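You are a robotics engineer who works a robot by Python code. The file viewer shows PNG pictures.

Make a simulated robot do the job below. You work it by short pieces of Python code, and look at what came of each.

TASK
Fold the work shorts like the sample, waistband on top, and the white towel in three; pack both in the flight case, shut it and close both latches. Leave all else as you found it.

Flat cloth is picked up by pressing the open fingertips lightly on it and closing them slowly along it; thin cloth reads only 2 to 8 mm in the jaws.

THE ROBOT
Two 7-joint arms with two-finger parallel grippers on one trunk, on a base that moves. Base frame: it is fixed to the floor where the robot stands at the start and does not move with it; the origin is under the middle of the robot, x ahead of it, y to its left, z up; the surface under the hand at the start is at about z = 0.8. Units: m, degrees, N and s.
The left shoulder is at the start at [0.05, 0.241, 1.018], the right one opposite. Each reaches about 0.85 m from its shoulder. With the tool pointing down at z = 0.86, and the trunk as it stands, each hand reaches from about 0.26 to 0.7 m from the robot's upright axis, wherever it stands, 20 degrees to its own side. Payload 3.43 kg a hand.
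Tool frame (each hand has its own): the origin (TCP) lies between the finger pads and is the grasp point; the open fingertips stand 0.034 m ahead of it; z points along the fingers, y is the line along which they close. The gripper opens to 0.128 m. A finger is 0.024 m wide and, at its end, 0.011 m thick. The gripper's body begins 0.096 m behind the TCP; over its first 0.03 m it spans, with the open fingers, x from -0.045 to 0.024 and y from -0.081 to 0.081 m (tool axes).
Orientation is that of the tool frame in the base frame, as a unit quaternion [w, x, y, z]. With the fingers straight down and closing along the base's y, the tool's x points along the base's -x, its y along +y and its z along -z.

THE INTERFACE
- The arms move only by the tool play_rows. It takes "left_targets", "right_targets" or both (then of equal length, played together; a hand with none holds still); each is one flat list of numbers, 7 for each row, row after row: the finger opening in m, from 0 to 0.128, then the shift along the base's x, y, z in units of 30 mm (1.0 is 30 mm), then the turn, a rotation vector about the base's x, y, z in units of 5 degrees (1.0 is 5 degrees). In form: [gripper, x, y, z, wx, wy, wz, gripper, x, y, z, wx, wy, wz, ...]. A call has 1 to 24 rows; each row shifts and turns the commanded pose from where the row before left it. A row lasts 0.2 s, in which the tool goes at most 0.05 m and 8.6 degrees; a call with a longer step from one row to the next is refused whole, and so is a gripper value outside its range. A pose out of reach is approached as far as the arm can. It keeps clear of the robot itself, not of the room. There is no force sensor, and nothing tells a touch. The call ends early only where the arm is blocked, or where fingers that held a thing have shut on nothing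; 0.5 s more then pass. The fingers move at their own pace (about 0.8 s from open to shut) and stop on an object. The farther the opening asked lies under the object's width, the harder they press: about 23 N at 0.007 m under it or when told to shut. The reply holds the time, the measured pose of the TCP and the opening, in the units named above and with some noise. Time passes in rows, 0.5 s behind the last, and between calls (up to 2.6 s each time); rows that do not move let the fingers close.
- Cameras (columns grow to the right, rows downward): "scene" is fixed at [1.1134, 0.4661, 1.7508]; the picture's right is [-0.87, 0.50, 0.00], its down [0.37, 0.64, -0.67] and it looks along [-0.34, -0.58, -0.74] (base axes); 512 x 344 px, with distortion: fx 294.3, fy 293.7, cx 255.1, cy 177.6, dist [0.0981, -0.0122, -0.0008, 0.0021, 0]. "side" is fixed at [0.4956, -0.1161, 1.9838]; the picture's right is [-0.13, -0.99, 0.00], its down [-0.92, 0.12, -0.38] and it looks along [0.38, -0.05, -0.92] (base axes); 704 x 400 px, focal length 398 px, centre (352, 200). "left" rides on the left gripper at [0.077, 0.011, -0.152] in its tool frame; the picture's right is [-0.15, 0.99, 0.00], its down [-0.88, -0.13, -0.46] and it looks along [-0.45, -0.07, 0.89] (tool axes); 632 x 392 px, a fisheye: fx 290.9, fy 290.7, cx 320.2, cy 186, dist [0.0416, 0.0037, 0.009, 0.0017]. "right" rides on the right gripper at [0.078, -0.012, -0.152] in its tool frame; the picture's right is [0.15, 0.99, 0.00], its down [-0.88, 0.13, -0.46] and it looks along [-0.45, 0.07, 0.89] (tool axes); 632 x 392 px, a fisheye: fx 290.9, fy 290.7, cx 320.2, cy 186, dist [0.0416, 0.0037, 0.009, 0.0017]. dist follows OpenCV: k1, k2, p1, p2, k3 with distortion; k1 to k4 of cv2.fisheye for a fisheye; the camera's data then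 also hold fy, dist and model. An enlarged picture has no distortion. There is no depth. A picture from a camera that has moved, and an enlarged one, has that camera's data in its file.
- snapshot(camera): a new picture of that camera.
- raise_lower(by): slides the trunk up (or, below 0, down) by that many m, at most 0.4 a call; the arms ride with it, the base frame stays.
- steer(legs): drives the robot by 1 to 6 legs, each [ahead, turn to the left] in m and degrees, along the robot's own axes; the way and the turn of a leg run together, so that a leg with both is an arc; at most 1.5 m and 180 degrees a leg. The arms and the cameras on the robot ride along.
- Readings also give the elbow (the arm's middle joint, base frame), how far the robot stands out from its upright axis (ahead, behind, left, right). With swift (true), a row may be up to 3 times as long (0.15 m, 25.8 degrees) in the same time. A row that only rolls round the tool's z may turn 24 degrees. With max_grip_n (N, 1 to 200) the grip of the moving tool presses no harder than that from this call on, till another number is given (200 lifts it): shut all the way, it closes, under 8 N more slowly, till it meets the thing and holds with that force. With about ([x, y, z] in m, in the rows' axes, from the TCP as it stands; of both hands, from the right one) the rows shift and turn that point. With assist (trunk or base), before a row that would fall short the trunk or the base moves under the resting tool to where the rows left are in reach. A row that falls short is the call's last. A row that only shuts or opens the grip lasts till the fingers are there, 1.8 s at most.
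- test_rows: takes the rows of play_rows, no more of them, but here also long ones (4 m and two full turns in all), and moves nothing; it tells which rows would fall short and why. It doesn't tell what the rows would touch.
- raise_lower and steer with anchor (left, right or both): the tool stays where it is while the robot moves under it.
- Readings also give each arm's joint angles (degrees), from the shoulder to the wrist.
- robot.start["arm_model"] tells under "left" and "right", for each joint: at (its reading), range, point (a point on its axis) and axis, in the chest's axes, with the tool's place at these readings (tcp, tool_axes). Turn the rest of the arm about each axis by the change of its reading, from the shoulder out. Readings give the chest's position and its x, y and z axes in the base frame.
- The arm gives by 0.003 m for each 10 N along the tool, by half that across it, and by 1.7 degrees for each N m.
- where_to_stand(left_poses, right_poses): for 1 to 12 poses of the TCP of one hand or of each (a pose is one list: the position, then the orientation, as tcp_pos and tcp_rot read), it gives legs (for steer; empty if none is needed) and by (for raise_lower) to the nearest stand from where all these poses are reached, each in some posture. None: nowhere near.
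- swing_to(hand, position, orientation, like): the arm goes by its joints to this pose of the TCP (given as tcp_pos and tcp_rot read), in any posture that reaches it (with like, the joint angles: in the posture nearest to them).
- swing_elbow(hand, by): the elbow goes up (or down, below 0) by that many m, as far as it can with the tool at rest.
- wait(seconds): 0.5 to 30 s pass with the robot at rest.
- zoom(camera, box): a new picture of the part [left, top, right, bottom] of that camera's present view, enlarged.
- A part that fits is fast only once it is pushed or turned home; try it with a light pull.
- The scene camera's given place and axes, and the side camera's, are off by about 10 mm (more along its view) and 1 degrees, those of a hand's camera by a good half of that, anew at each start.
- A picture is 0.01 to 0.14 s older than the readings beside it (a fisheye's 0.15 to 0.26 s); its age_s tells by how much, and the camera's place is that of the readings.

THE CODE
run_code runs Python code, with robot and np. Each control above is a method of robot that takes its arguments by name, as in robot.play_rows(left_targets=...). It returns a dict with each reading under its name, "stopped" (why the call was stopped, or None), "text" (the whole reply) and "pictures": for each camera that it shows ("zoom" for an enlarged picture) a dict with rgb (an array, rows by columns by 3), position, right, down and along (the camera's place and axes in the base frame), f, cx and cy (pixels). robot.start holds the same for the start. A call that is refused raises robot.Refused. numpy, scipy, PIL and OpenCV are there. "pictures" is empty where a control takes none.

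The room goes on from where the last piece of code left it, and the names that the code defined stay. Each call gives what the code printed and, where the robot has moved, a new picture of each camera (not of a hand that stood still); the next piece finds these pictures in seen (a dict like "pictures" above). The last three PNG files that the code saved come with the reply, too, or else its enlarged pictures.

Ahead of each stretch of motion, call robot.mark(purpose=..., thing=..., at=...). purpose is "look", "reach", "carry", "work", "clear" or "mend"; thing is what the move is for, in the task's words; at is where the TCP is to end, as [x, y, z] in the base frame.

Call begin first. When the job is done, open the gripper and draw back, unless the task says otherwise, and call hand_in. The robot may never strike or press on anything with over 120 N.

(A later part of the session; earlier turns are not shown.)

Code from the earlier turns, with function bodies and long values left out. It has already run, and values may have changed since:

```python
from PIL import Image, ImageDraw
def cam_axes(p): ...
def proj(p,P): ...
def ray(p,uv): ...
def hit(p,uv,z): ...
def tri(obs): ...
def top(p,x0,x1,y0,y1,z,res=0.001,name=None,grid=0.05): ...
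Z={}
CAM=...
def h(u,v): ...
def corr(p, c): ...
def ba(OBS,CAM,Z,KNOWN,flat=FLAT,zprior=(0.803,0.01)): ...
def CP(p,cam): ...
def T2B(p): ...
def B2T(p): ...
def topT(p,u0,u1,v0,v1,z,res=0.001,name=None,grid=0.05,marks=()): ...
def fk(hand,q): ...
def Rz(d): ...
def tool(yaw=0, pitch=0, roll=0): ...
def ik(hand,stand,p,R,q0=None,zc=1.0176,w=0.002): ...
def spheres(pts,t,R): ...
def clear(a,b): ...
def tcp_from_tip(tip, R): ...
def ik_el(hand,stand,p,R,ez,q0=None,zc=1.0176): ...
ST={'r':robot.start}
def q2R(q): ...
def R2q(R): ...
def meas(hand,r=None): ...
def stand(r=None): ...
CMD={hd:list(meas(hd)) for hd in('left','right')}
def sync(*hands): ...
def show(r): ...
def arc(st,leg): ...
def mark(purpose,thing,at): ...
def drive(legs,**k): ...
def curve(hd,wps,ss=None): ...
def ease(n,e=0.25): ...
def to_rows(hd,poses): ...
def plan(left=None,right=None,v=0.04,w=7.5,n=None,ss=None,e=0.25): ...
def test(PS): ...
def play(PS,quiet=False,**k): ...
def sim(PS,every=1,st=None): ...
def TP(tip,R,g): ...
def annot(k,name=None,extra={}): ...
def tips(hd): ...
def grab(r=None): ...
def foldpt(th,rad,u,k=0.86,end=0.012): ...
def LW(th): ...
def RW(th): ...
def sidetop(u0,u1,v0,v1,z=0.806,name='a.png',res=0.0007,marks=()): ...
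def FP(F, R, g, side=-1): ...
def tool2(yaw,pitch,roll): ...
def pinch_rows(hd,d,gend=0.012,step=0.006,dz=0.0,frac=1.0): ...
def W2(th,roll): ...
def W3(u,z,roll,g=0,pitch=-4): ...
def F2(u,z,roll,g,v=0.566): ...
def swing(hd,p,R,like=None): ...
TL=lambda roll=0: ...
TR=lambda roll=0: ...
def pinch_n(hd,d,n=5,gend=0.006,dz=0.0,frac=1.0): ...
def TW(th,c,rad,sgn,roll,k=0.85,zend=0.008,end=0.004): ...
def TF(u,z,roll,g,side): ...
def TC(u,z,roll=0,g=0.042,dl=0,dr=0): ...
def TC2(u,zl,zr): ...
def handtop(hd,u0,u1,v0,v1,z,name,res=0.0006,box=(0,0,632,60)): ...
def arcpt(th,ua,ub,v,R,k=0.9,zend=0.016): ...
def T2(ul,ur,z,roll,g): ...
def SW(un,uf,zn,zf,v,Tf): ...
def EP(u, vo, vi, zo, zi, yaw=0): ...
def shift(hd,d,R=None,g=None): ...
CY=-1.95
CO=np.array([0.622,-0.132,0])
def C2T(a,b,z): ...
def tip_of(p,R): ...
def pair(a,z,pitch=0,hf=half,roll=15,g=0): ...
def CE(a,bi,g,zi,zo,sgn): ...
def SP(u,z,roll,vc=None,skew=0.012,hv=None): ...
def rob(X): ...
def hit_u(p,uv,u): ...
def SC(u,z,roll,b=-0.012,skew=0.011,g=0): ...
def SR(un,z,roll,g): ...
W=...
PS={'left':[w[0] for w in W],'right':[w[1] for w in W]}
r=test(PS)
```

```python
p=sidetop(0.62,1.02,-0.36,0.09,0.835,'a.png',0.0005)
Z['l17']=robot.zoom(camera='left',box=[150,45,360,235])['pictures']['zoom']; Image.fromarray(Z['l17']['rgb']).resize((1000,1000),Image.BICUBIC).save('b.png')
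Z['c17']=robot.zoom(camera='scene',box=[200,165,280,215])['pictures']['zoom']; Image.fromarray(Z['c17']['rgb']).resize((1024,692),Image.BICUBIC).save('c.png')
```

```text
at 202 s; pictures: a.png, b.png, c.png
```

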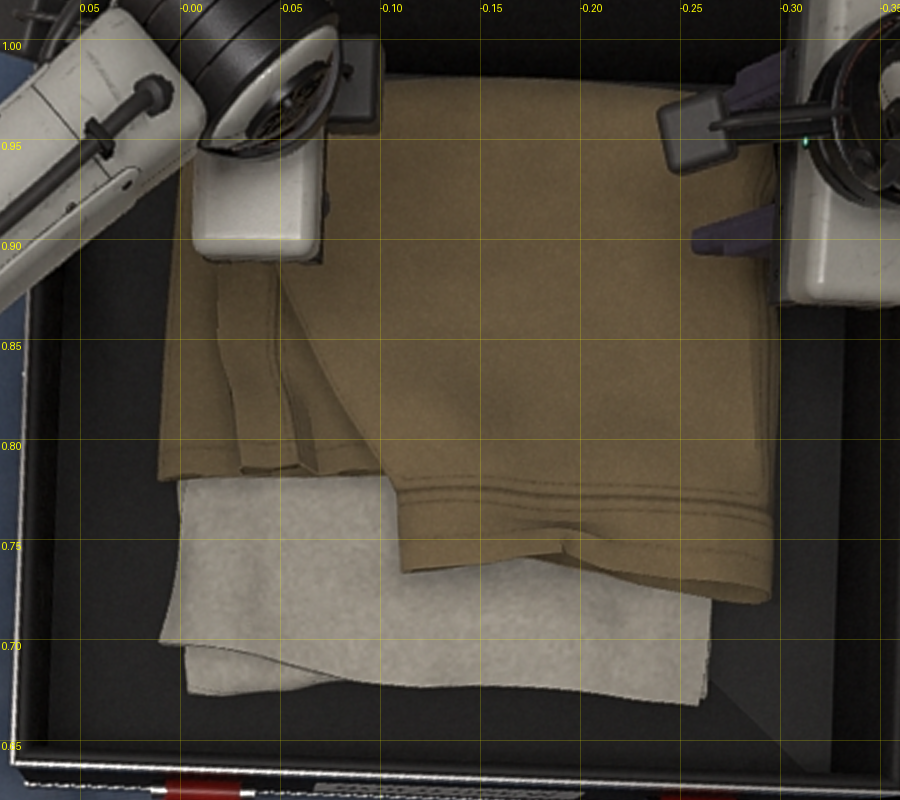

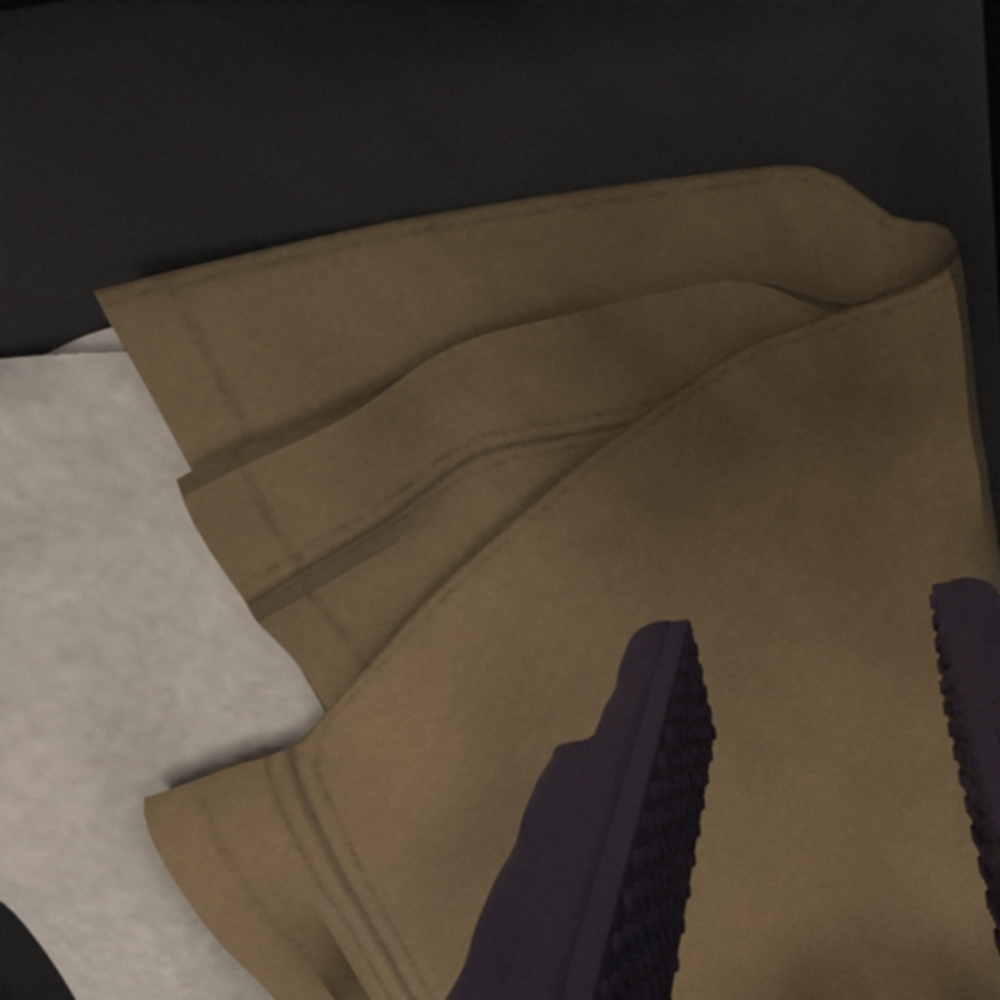

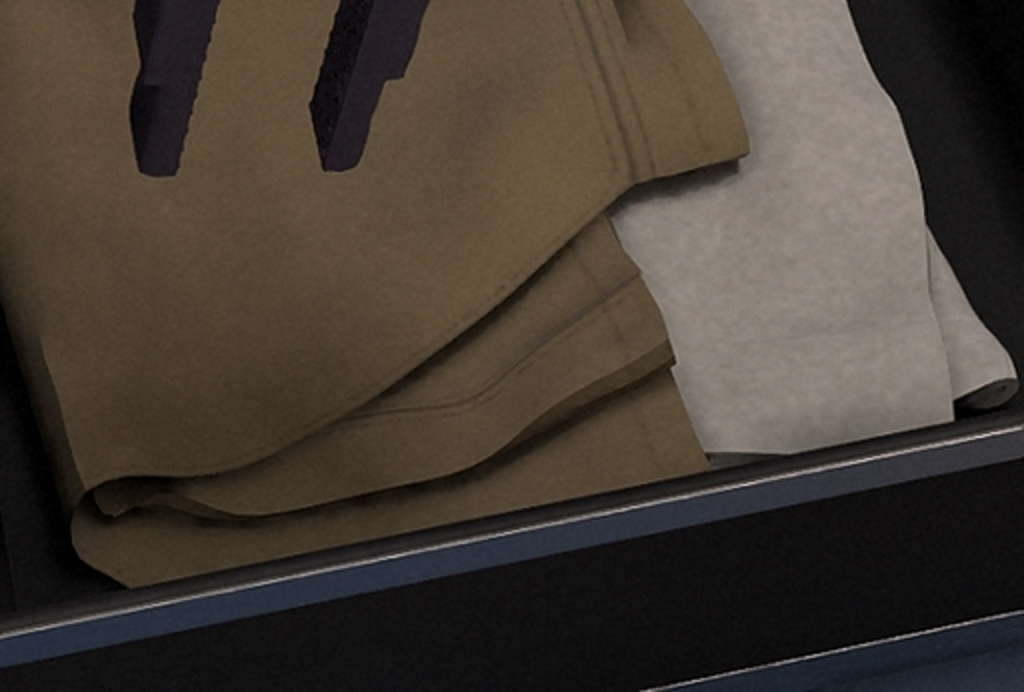

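```python
l17,c17=CP(Z['l17'],'left'),CP(Z['c17'],'scene')
def k(u,v): return ((u+0.5)*0.632-0.5,(v+0.5)*0.632-0.5)
def sdp(c,r): return tuple(proj(p,T2B((1.02-r*0.0005,0.09-c*0.0005,0.835))))
for n,ob in [('lower corner',[(l17,k(96,291)),(p,sdp(159,481))]),('upper edge',[(l17,k(178,481)),(c17,h(676,362)),(p,sdp(240,472))]),('seam',[(l17,k(250,606)),(c17,h(639,272)),(p,sdp(302,465))]),('ridge base',[(l17,k(260,622)),(p,sdp(316,474))]),('seam kink',[(l17,k(475,450)),(c17,h(482,399))]),('edge kink',[(l17,k(460,341)),(c17,h(500,452))]),('waist corner',[(l17,k(146,799)),(c17,h(749,154)),(p,sdp(401,571))]),('band base',[(l17,k(290,748)),(c17,h(635,183)),(p,sdp(397,492))]),('towel corner',[(c17,h(1016,383)),(p,sdp(188,692))])]:
    X,e=tri(ob); print(n,B2T(X),e)
```

```text
lower corner [0.7803 0.01   0.8321] [array([-1.3, -1.5]), array([ 0.5, -0.1])]
upper edge [ 0.782  -0.0302  0.8405] [array([ 3.8, -6.1]), array([ 1.3, -3. ]), array([0.2, 0.7])]
seam [ 0.7848 -0.0612  0.8487] [array([ 1.2, -4.1]), array([ 2. , -1.4]), array([ 0.8, -0.5])]
ridge base [ 0.7817 -0.0685  0.8435] [array([-2.7, -1.9]), array([ 1. , -0.6])]
seam kink [ 0.8425 -0.0507  0.8152] [array([-2. ,  0.3]), array([-1.3,  0.2])]
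edge kink [ 0.8467 -0.02    0.8263] [array([-9.3,  1.2]), array([-5.5,  0.8])]
waist corner [ 0.7338 -0.1103  0.8385] [array([ 1.9, -4. ]), array([ 1.1, -2.4]), array([0.1, 0.1])]
band base [ 0.7733 -0.1083  0.8378] [array([ 2.5, -2.9]), array([ 1.5, -1.8]), array([0., 0.])]
towel corner [ 0.6765 -0.0043  0.8211] [array([0.9, 0.3]), array([ 0.4, -0.5])]
at 202 s; pictures: none, as the robot has not moved
```

```python
Lw=[TP((0.83,-0.045,0.93),tool(-45,3,5),0.05),EP(0.797,-0.022,-0.078,0.875,0.875,yaw=0),EP(0.797,-0.022,-0.078,0.8385,0.8395,yaw=0)]
Rw=[TP((0.87,-0.26,1.05),tool(-92,-8,35),0.04),TP((0.92,-0.23,1.2),tool(-92,-10,70),0.04)]
PS=plan(left=Lw,right=Rw,ss={'left':[0.42,0.8,1],'right':[0.45,1]},v=0.03,w=8.3,e=0.15); sim(PS,3); r=test(PS)
if 'every row' in r['text']:
    mark('mend','work shorts',PS['left'][-1][0]); play(PS)
    robot.zoom(camera='left',box=[220,70,430,260])
```

```text
0 err 0.0 0.0 clear 0.089 [  96.   12. -101.   61.   95.  -71.  -39.] [ 101.   28. -107.   74.  -81.   66.  -47.]
3 err 0.0 0.0 clear 0.084 [  98.   12. -103.   67.   95.  -74.  -13.] [ 107.   35. -108.   89.  -90.   62.  -37.]
6 err 0.0 0.0 clear 0.074 [  98.   11. -105.   68.   97.  -78.   12.] [ 111.   40. -107.  100. -100.   60.  -28.]
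9 err 0.0 0.0 clear 0.086 [  97.   11. -107.   71.   99.  -78.   37.] [ 114.   44. -106.  108. -112.   59.  -20.]
12 err 0.0 0.0 clear 0.111 [  94.   11. -108.   71.  100.  -75.   59.] [ 115.   44. -105.  112. -126.   58.  -13.]
15 err 0.0 0.0 clear 0.136 [  91.   11. -109.   70.   98.  -71.   59.] [ 114.   43. -103.  112. -139.   57.   -7.]
16 err 0.0 0.0 clear 0.14 [  90.   11. -110.   69.   98.  -71.   59.] [ 114.   43. -103.  112. -141.   57.   -6.]
17 rows: every row is in reach
t 206.1 stopped None stand [ 0.266 -0.078 -2.22 ] chest z 1.2072
left tcp [ 0.798  -0.0495  0.8728] err [ 0.001  -0.0001 -0.0002] rot err [ 0.3  0.  -0. ] open 0.0548 q [88.8, 11.2, -107.6, 68.8, 95.9, -72.4, 59.2] elb [0.634 0.19  1.195]
right tcp [ 0.8886 -0.2299  1.2128] err [0.0008 0.0002 0.0006] rot err [ 0.   0.  -0.1] open 0.042 q [116.9, 41.9, -106.5, 111.3, -140.3, 55.3, -4.1] elb [ 0.518 -0.523  1.312]
at 206 s; pictures: scene, right, left, side, 275_zoom.png
```

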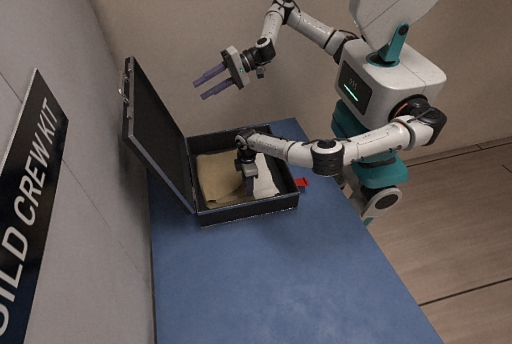

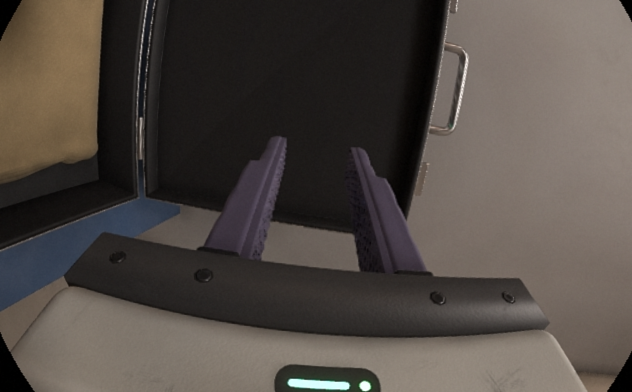

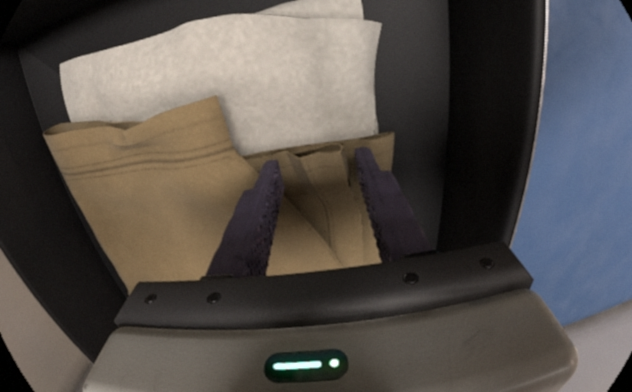

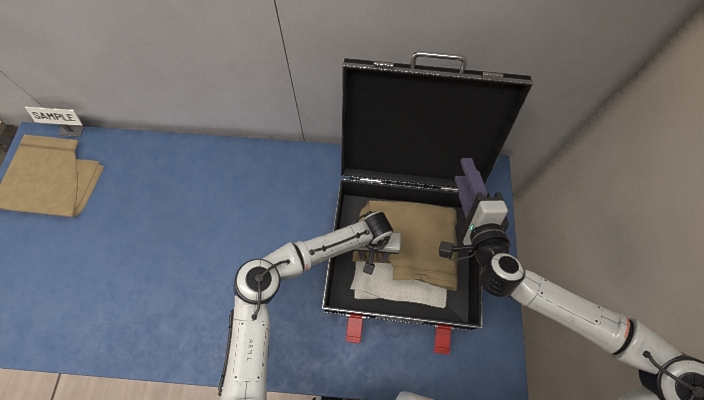

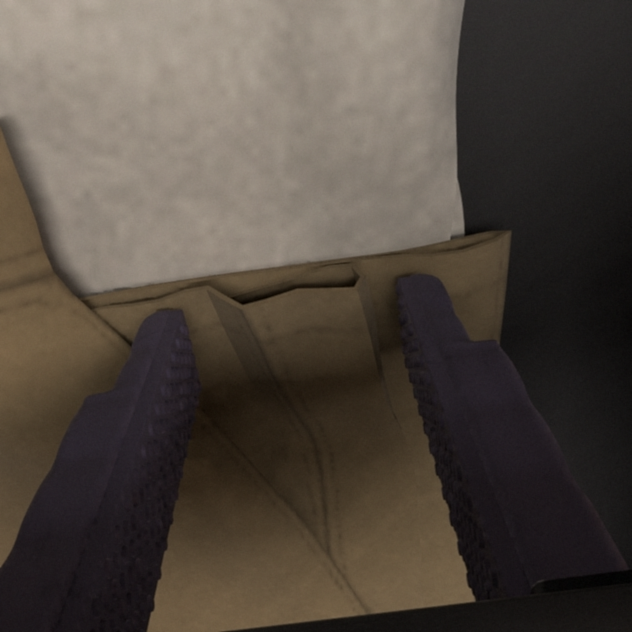

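```python
rows=[EP(0.797,-0.022,-0.022-g,0.8385,0.8385,yaw=0) for g in (0.047,0.039,0.031,0.023,0.015)]
p_,R_,_=EP(0.797,-0.022,-0.032,0.8385,0.8385,yaw=0); rows+=[(p_,R_,0.0)]*3
mark('mend','work shorts',p_+[0,0.03,0.003]); r=play({'left':rows})
if not r['stopped'] and r['left_opening']>0.002:
    rows=[(p_+np.array(d),R_,0.0) for d in [(0,0.002,0.006),(0,0.008,0.011),(0,0.016,0.012),(0,0.024,0.009),(0,0.030,0.004)]]
    play({'left':rows})
robot.zoom(camera='left',box=[180,50,450,270]); robot.zoom(camera='scene',box=[200,160,290,220]);
```

```text
t 207.9 stopped None stand [ 0.266 -0.078 -2.22 ] chest z 1.2072
left tcp [ 0.7976 -0.0273  0.8728] err [ 0.0006 -0.0003  0.0003] rot err [-0.   0.1 -0. ] open 0.002 q [89.1, 14.4, -107.8, 71.4, 95.2, -72.8, 58.6] elb [0.632 0.208 1.196]
right tcp [ 0.8886 -0.2305  1.2126] err [ 0.0009 -0.0004  0.0004] rot err [ 0.1  0.1 -0.1] open 0.042 q [116.9, 42.0, -106.5, 111.3, -140.2, 55.3, -4.1] elb [ 0.518 -0.523  1.312]
at 208 s; pictures: scene, left, side, 278_zoom.png, 279_zoom.png
```

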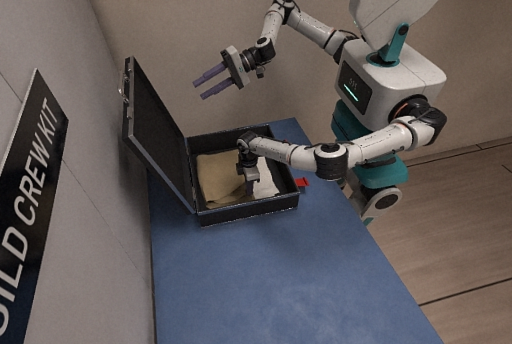

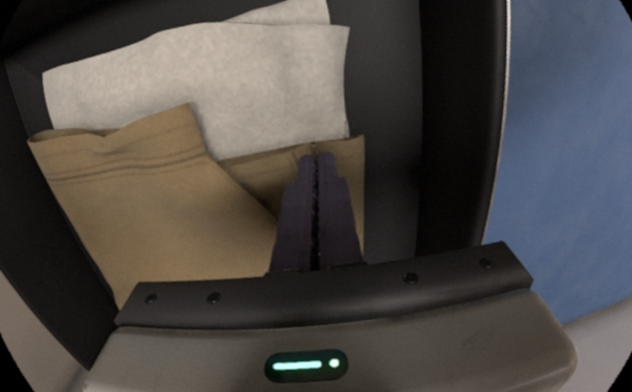

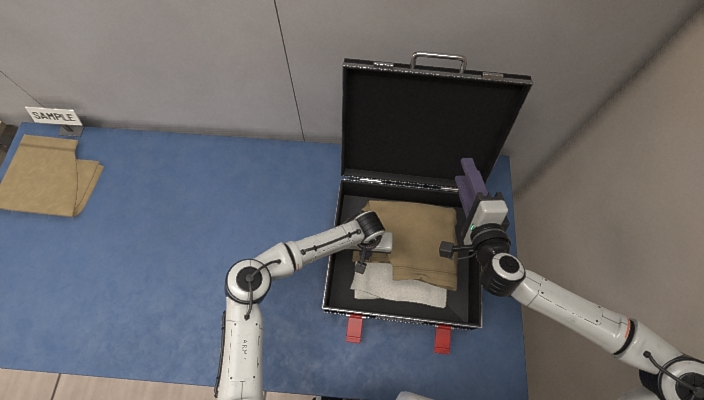

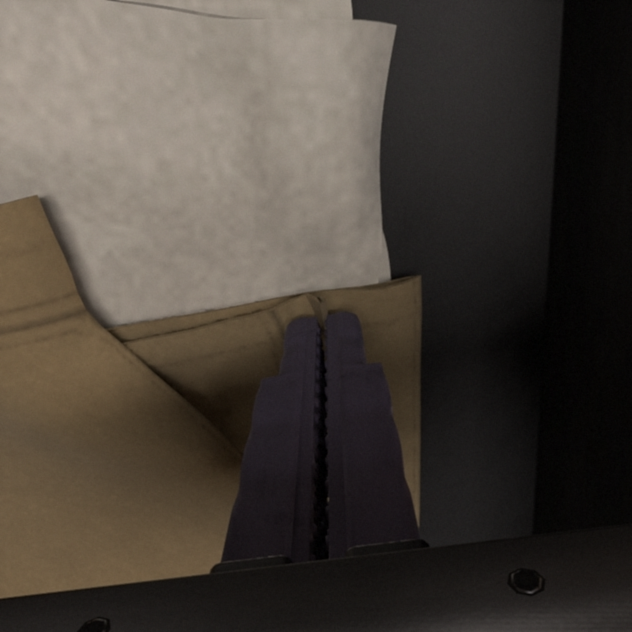

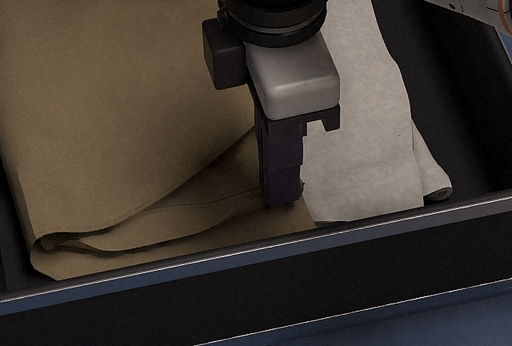

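```python
rows=[(p_+np.array(d),R_,0.0) for d in [(0,0.004,0.003),(0,0.011,0.005),(0,0.018,0.005),(0,0.025,0.003),(0,0.028,0.002)]]
mark('mend','work shorts',rows[-1][0]); play({'left':rows})
robot.zoom(camera='left',box=[180,50,450,270]); robot.zoom(camera='scene',box=[200,160,290,220]);
```

```text
t 209.4 stopped None stand [ 0.266 -0.078 -2.22 ] chest z 1.2064
left tcp [0.7976 0.0003 0.8748] err [ 0.0006 -0.0007  0.0003] rot err [-0.1  0.1 -0. ] open 0.002 q [90.6, 18.7, -109.3, 74.9, 95.9, -71.7, 57.4] elb [0.627 0.23  1.203]
right tcp [ 0.8887 -0.2303  1.2129] err [ 0.001  -0.0002  0.0007] rot err [ 0.1  0.1 -0.1] open 0.042 q [117.0, 42.0, -106.5, 111.3, -140.1, 55.3, -4.2] elb [ 0.518 -0.523  1.312]
at 209 s; pictures: scene, left, side, 282_zoom.png, 283_zoom.png
```

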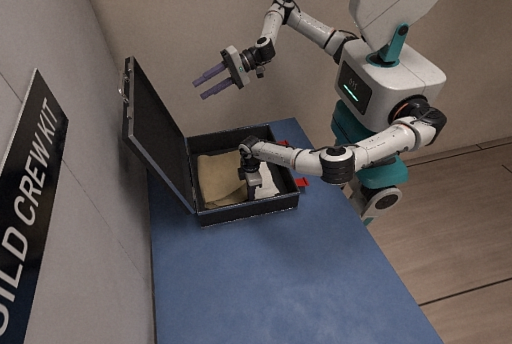

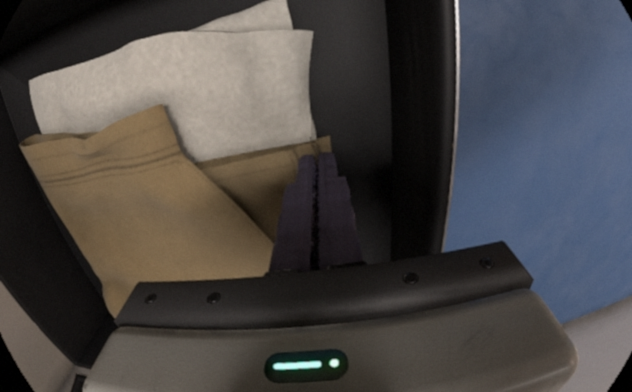

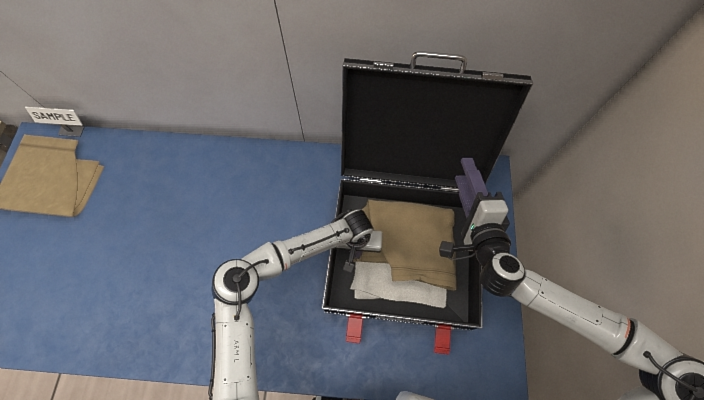

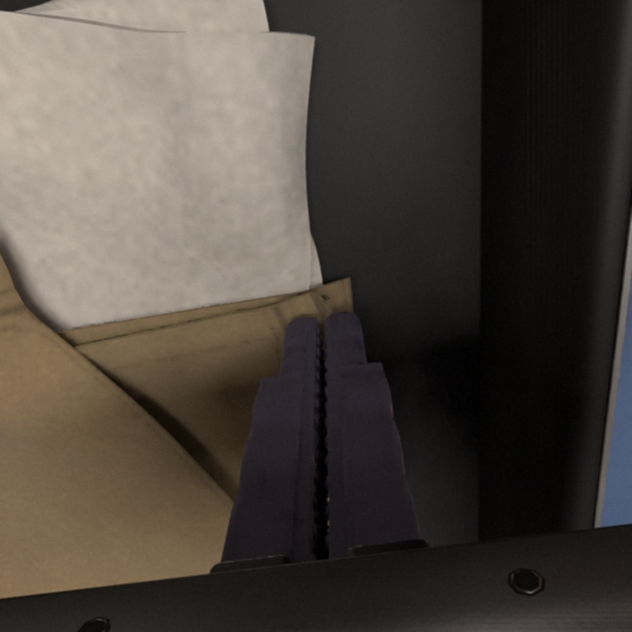

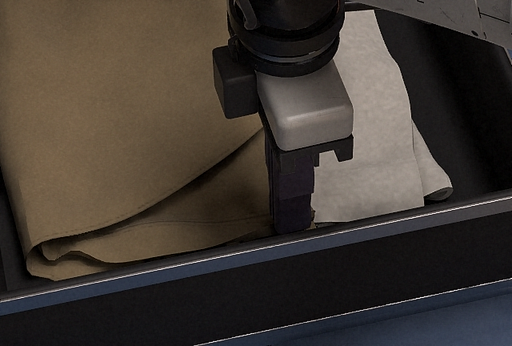

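```python
p1,R1,_=CMD['left']
rows=[(p1,R1,0.018),(p1+[0,0,0.002],R1,0.018),(p1+[0,0,0.012],R1,0.018)]
old=list(CMD['left']); CMD['left']=list(rows[-1])
PS=plan(left=[TP((0.79,0.004,0.93),tool(0,3),0.018),TP((0.74,0.09,0.99),tool(0,12),0.018),TP((0.70,0.20,0.99),tool(0,22),0.018)],v=0.035); CMD['left']=old
PS['left']=rows+PS['left']; r=test(PS)
if 'every row' in r['text']:
    mark('clear','work shorts',PS['left'][-1][0]); play(PS)
    p=sidetop(0.62,1.02,-0.36,0.09,0.835,'a.png',0.0005)
    Z['c18']=robot.zoom(camera='scene',box=[180,120,310,225])['pictures']['zoom']; Image.fromarray(Z['c18']['rgb']).resize((1024,692),Image.BICUBIC).save('b.png')
```

```text
16 rows: every row is in reach
t 213.5 stopped None stand [ 0.266 -0.078 -2.22 ] chest z 1.2071
left tcp [0.6994 0.1998 1.0263] err [ 0.001  -0.0002  0.0003] rot err [ 0.1  0.1 -0.1] open 0.018 q [113.5, 72.7, -107.6, 130.6, 79.4, -78.3, 61.0] elb [0.44  0.447 1.246]
right tcp [ 0.8887 -0.2304  1.2126] err [ 0.001  -0.0003  0.0004] rot err [ 0.1  0.1 -0.1] open 0.042 q [116.9, 42.0, -106.5, 111.3, -140.2, 55.3, -4.1] elb [ 0.518 -0.523  1.312]
at 214 s; pictures: scene, left, side, a.png, b.png
```

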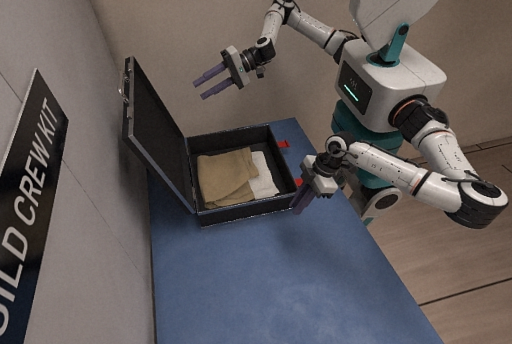

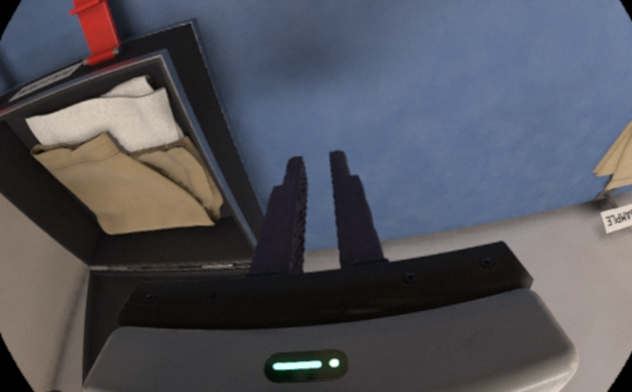

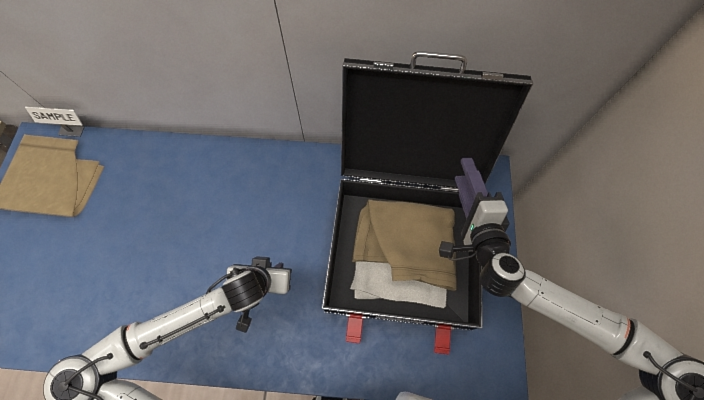

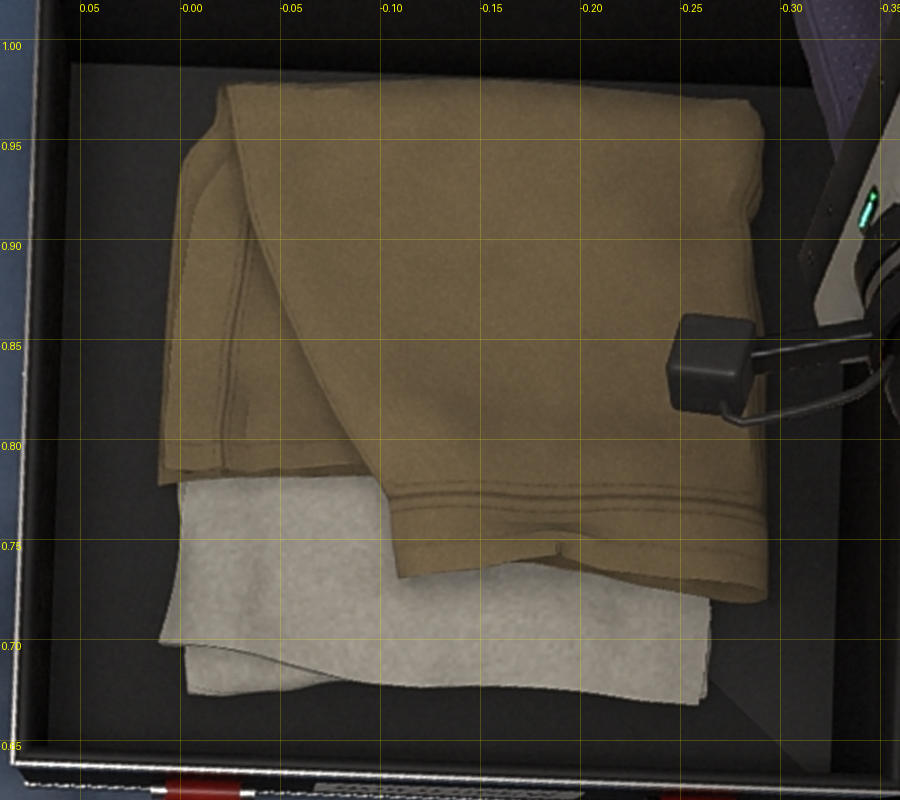

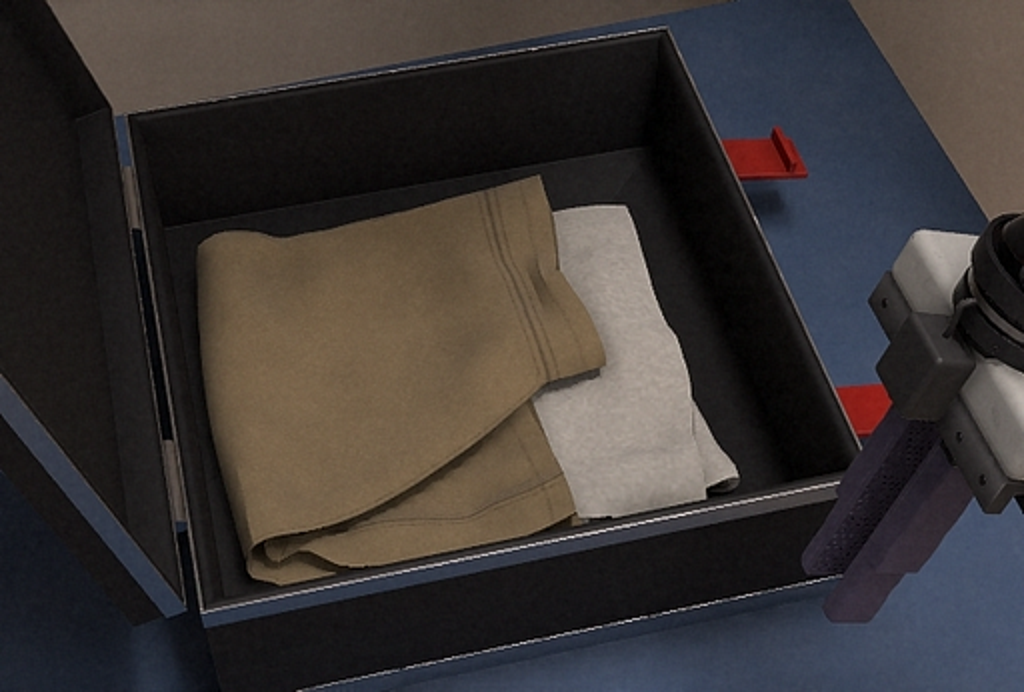

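```python
Z['l19']=robot.zoom(camera='left',box=[20,60,230,200])['pictures']['zoom']
Z['r19']=robot.zoom(camera='right',box=[380,0,540,210])['pictures']['zoom']
Z['r20']=robot.zoom(camera='right',box=[90,60,230,230])['pictures']['zoom']
```

```text
at 214 s; pictures: 290_zoom.png, 291_zoom.png, 292_zoom.png
```

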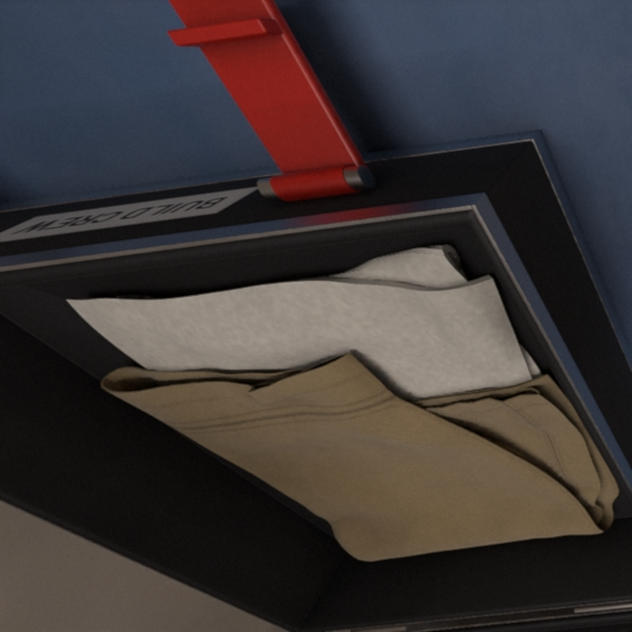

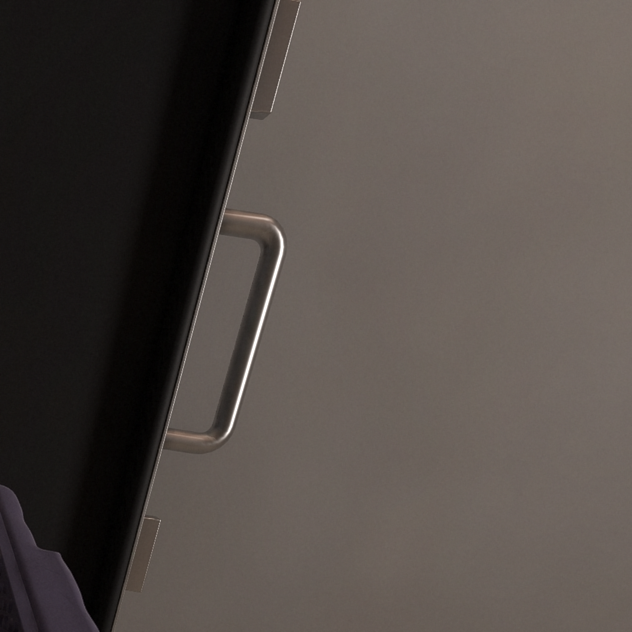

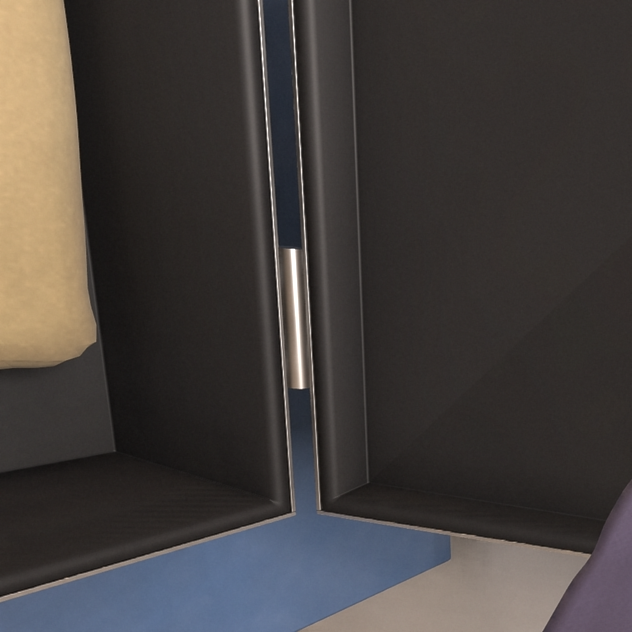

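```python
Z['c19']=robot.zoom(camera='scene',box=[95,52,165,122])['pictures']['zoom']
Z['s19']=robot.zoom(camera='side',box=[385,40,505,100])['pictures']['zoom']
Z['s20']=robot.zoom(camera='side',box=[335,160,495,210])['pictures']['zoom']
```

```text
at 214 s; pictures: 293_zoom.png, 294_zoom.png, 295_zoom.png
```

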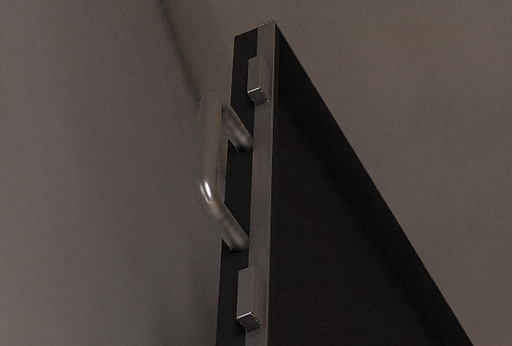

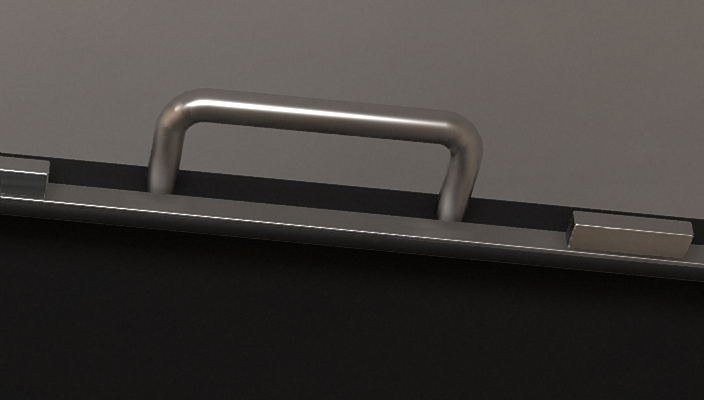

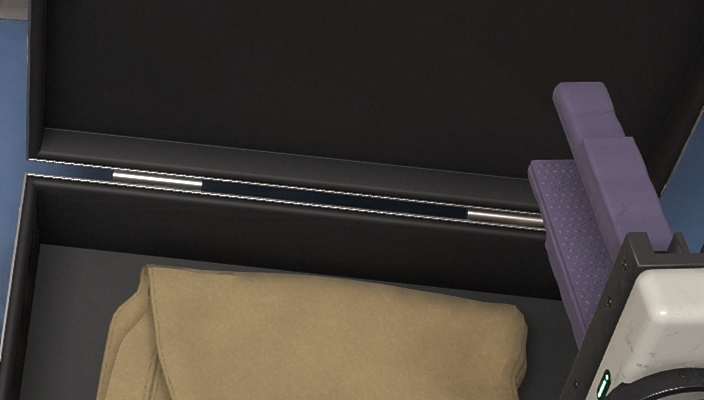

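```python
def T2C(X): q=Rz(-CY)@(np.array(X)-CO); return q
l19,r19,r20,c19,s19,s20,c18=[CP(Z[a],b) for a,b in [('l19','left'),('r19','right'),('r20','right'),('c19','scene'),('s19','side'),('s20','side'),('c18','scene')]]
# towel near edge: rays from the left camera against the edge as the scene camera sees it
ec=np.array([h(*x) for x in [(627,207),(640,250),(660,305),(678,345),(689,385),(694,430),(704,498)]])
for uv in [(70,300),(130,299),(200,293),(270,282),(330,279),(420,287),(490,277)]:
    best=None
    for z in np.arange(0.812,0.87,0.001):
        X=hit(l19,uv,z); q=proj(c18,X); d=abs(q[0]-np.interp(q[1],ec[:,1],ec[:,0]))
        if best is None or d<best[0]: best=(d,B2T(X))
    print('edge',best[1].round(3),round(best[0],1))
for n,ob in [('bar left corner',[(r19,(275,229)),(c19,(206,200)),(s19,(175,105))]),('bar right corner',[(r19,(219,440)),(c19,(210,98)),(s19,(465,130))]),('leg left foot',[(c19,(239,246)),(s19,(160,189))]),('leg right foot',[(c19,(243,146)),(s19,(450,217))]),('hinge R inner end',[(r20,(291,248)),(s20,(468,214)),(c18,h(136,228))]),('hinge R outer end',[(r20,(298,388)),(c18,h(127,168))]),('hinge L outer',[(s20,(113,176)),(c18,h(179,520))]),('hinge L inner',[(s20,(202,184)),(c18,h(168,440))]),('box back R',[(r20,(294,514)),(c18,h(129,114))]),('lid back R',[(r20,(318,511)),(c18,h(111,108))]),('catch R',[(r19,(160,519)),(c19,(260,88)),(s19,(576,226))]),('lid top R',[(c19,(274,20)),(CP(Z['sdlid'],'side'),(664,212))]),('lid outer R',[(c19,(234,36)),(CP(Z['sdlid'],'side'),(656,186))])]:
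    X,e=tri(ob); print(n,T2C(B2T(X)).round(4),e)
# end wall: room corner line seen from both fixed cameras
sd=CP(seen['side'],'side'); sc=CP(seen['scene'],'scene')
def plane(p,a,b): n=np.cross(ray(p,a),ray(p,b)); return n/np.linalg.norm(n),p['position']
n1,o1=plane(sd,(520,195),(695,18)); n2,o2=plane(sc,(92,3),(118,68))
for z in (1.0,1.3):
    xy=np.linalg.solve([n1[:2],n2[:2]],[n1@o1-n1[2]*z,n2@o2-n2[2]*z]); print('room corner',B2T([*xy,z]))
```

```text
edge [ 0.67  -0.258  0.823] 0.1
edge [ 0.675 -0.219  0.825] 0.2
edge [ 0.678 -0.172  0.826] 0.1
edge [ 0.678 -0.123  0.826] 0.2
edge [ 0.682 -0.085  0.826] 0.2
edge [ 0.695 -0.032  0.829] 0.2
edge [0.703 0.007 0.814] 0.1
bar left corner [0.5147 0.0538 1.3064] [array([-1.2, -2.7]), array([-0.3, -1.5]), array([ 2.1, -0.7])]
bar right corner [ 0.5145 -0.0533  1.309 ] [array([-0.7, -2.1]), array([1.7, 0.4]), array([ 3.7, -3.2])]
leg left foot [0.5054 0.0543 1.2734] [array([2.8, 1.7]), array([ 1.7, -4.3])]
leg right foot [ 0.5056 -0.0565  1.2732] [array([2.9, 1.9]), array([ 2. , -4.9])]
hinge R inner end [ 0.385  -0.0919  0.9101] [array([ 0.7, -2.6]), array([ 2.6, -0.7]), array([0.7, 0.5])]
hinge R outer end [ 0.3858 -0.1543  0.9076] [array([0.3, 0.1]), array([0.1, 0.1])]
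hinge L outer [0.3852 0.1499 0.9111] [array([ 1.2, -2.1]), array([1.4, 0.6])]
hinge L inner [0.3854 0.0897 0.9111] [array([ 0.5, -0.8]), array([0.5, 0.2])]
box back R [ 0.38   -0.2127  0.9058] [array([-2.9, -1.3]), array([-0.7, -0.7])]
lid back R [ 0.3899 -0.2139  0.9104] [array([1. , 0.5]), array([0.2, 0.3])]
catch R [ 0.4928 -0.0999  1.2882] [array([-0.5, -1.8]), array([1.3, 0.3]), array([ 3.1, -2.2])]
lid top R [ 0.4881 -0.2103  1.2794] [array([0.9, 0.7]), array([ 0.5, -1. ])]
lid outer R [ 0.5164 -0.21    1.2713] [array([1.5, 1.1]), array([ 0.8, -1.6])]
room corner [ 1.2101 -0.6549  1.    ]
room corner [ 1.2142 -0.6556  1.3   ]
at 214 s; pictures: none, as the robot has not moved
```

```python
HA,HZ,RHO,OFF=0.386,0.905,0.4241,2.45
def bar(al,dr=0.0):
    t=np.radians(al+OFF); return C2T(HA-(RHO+dr)*np.cos(t),0.0,HZ+(RHO+dr)*np.sin(t))
def HP(al,phi,g,dr=0.0,back=0.0,lean=-10):
    R=tool(-90+CY,lean,90-phi); return (bar(al,dr)-R[:,2]*(0.014+back),R,g)
LID=[(105.25,20),(95,22),(85,25),(70,35),(55,47),(40,61),(25,73),(10,82),(0,86)]
stp=(0.266,-0.078,12); q=ST['r']['right_joint angles']
for al,ph in LID:
    a=ik('right',stp,*HP(al,ph,0)[:2],q,1.207); q=a[0]; print(al,round(a[1],4),q.round(),a[3][3].round(2),a[3][5].round(2))
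mark('reach','flight case lid',HP(105.25,20,0)[0])
r=drive([(0,14.2)])
```

```text
105.25 0.0 [ 111.   21.  -96.   43. -115.   43.  -48.] [ 0.66 -0.33  1.31] [ 0.9  -0.19  1.39]
95 0.0 [ 117.   31.  -96.   68. -120.   55.  -35.] [ 0.64 -0.39  1.33] [ 0.83 -0.18  1.42]
85 0.0 [ 122.   37.  -96.   86. -118.   66.  -27.] [ 0.62 -0.43  1.34] [ 0.76 -0.18  1.43]
70 0.0 [ 128.   42.  -93.  102. -106.   80.  -20.] [ 0.59 -0.45  1.36] [ 0.68 -0.18  1.45]
55 0.0 [131.  44. -90. 115. -92.  89.  -9.] [ 0.58 -0.46  1.36] [ 0.61 -0.18  1.44]
40 0.0 [130.  46. -89. 125. -80.  89.   2.] [ 0.58 -0.47  1.36] [ 0.57 -0.17  1.41]
25 0.0 [123.  47. -92. 136. -77.  83.  12.] [ 0.6  -0.47  1.33] [ 0.56 -0.17  1.34]
10 0.0005 [ 110.   46. -102.  142.  -89.   74.   19.] [ 0.62 -0.46  1.28] [ 0.56 -0.17  1.24]
0 0.0 [ 100.   45. -110.  141. -103.   69.   21.] [ 0.63 -0.46  1.24] [ 0.57 -0.17  1.17]
t 214.9 stopped None stand [ 0.266 -0.079 11.85 ] chest z 1.2071
left tcp [0.6185 0.2964 1.0262] err [0. 0. 0.] rot err [0. 0. 0.] open 0.018 q [113.5, 72.7, -107.5, 130.6, 79.4, -78.4, 61.1] elb [0.307 0.473 1.246]
right tcp [ 0.9066 -0.0753  1.2124] err [0. 0. 0.] rot err [0. 0. 0.] open 0.042 q [116.9, 42.1, -106.4, 111.5, -140.2, 55.4, -4.1] elb [ 0.619 -0.449  1.312]
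at 215 s; pictures: scene, right, left, side
```

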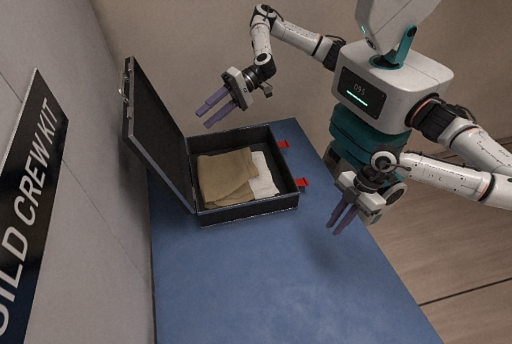

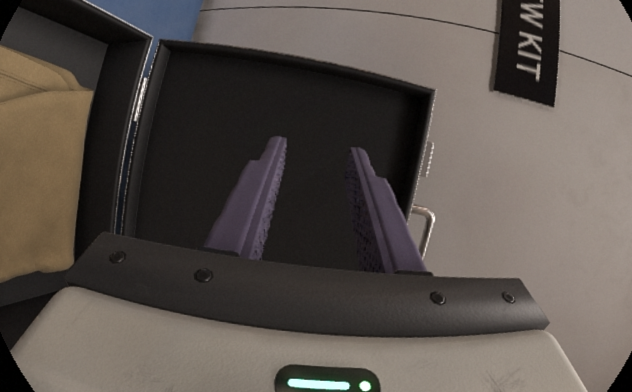

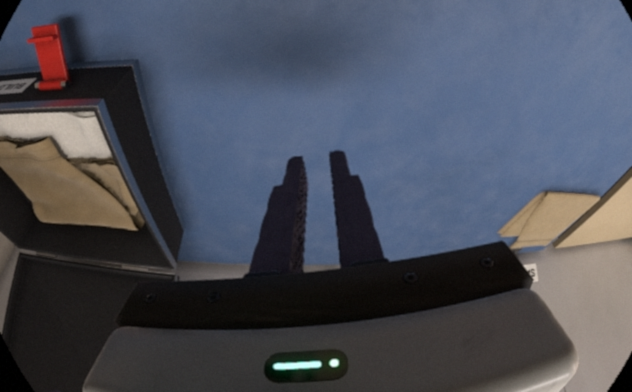

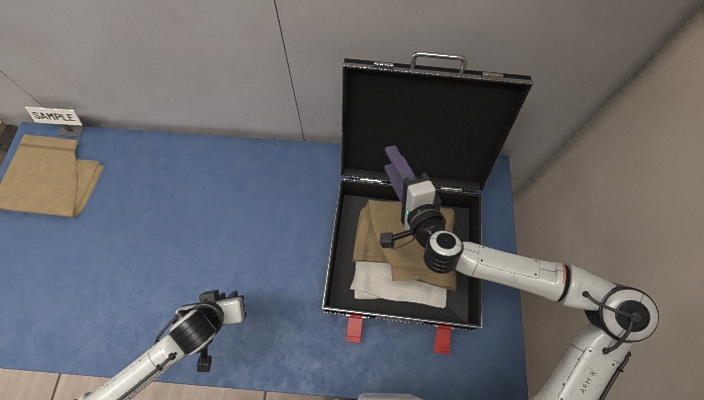

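```python
def lean(al): return float(np.interp(al,[0,30,100],[8,6,-10]))
PS=plan(right=[HP(105.25,20,0.032,dr=0.002,back=0.11),HP(105.25,20,0.03,dr=0.002,back=0.055)],v=0.035)
arcP=[HP(al,ph,0,lean=lean(al)) for al,ph in LID]
r=test({'right':PS['right'][1::2]+arcP})
if 'every row' in r['text']:
    mark('reach','flight case lid',PS['right'][-1][0]); play(PS)
    Z['r21']=robot.zoom(camera='right',box=[230,60,410,260])['pictures']['zoom']; CAM['r21']='right'
    annot('r21','a.png',extra={**tips('right'),'bar':T2B(bar(105.25)),'barL':T2B(bar(105.25)+[0.0017,0.05,0]),'barR':T2B(bar(105.25)-[0.0017,0.05,0])})
```

```text
15 rows: every row is in reach
t 217.7 stopped None stand [ 0.266 -0.078 11.873] chest z 1.2079
left tcp [0.618 0.297 1.026] err [-0.0004  0.0006 -0.0002] rot err [0. 0. 0.] open 0.018 q [113.4, 72.6, -107.6, 130.6, 79.3, -78.3, 61.1] elb [0.307 0.473 1.246]
right tcp [ 1.0721 -0.158   1.3345] err [-0.0009  0.0014  0.0003] rot err [ 0.1 -0.   0.1] open 0.032 q [119.1, 29.1, -103.2, 62.6, -116.4, 48.3, -35.7] elb [ 0.633 -0.384  1.34 ]
at 218 s; pictures: scene, right, side, a.png
```

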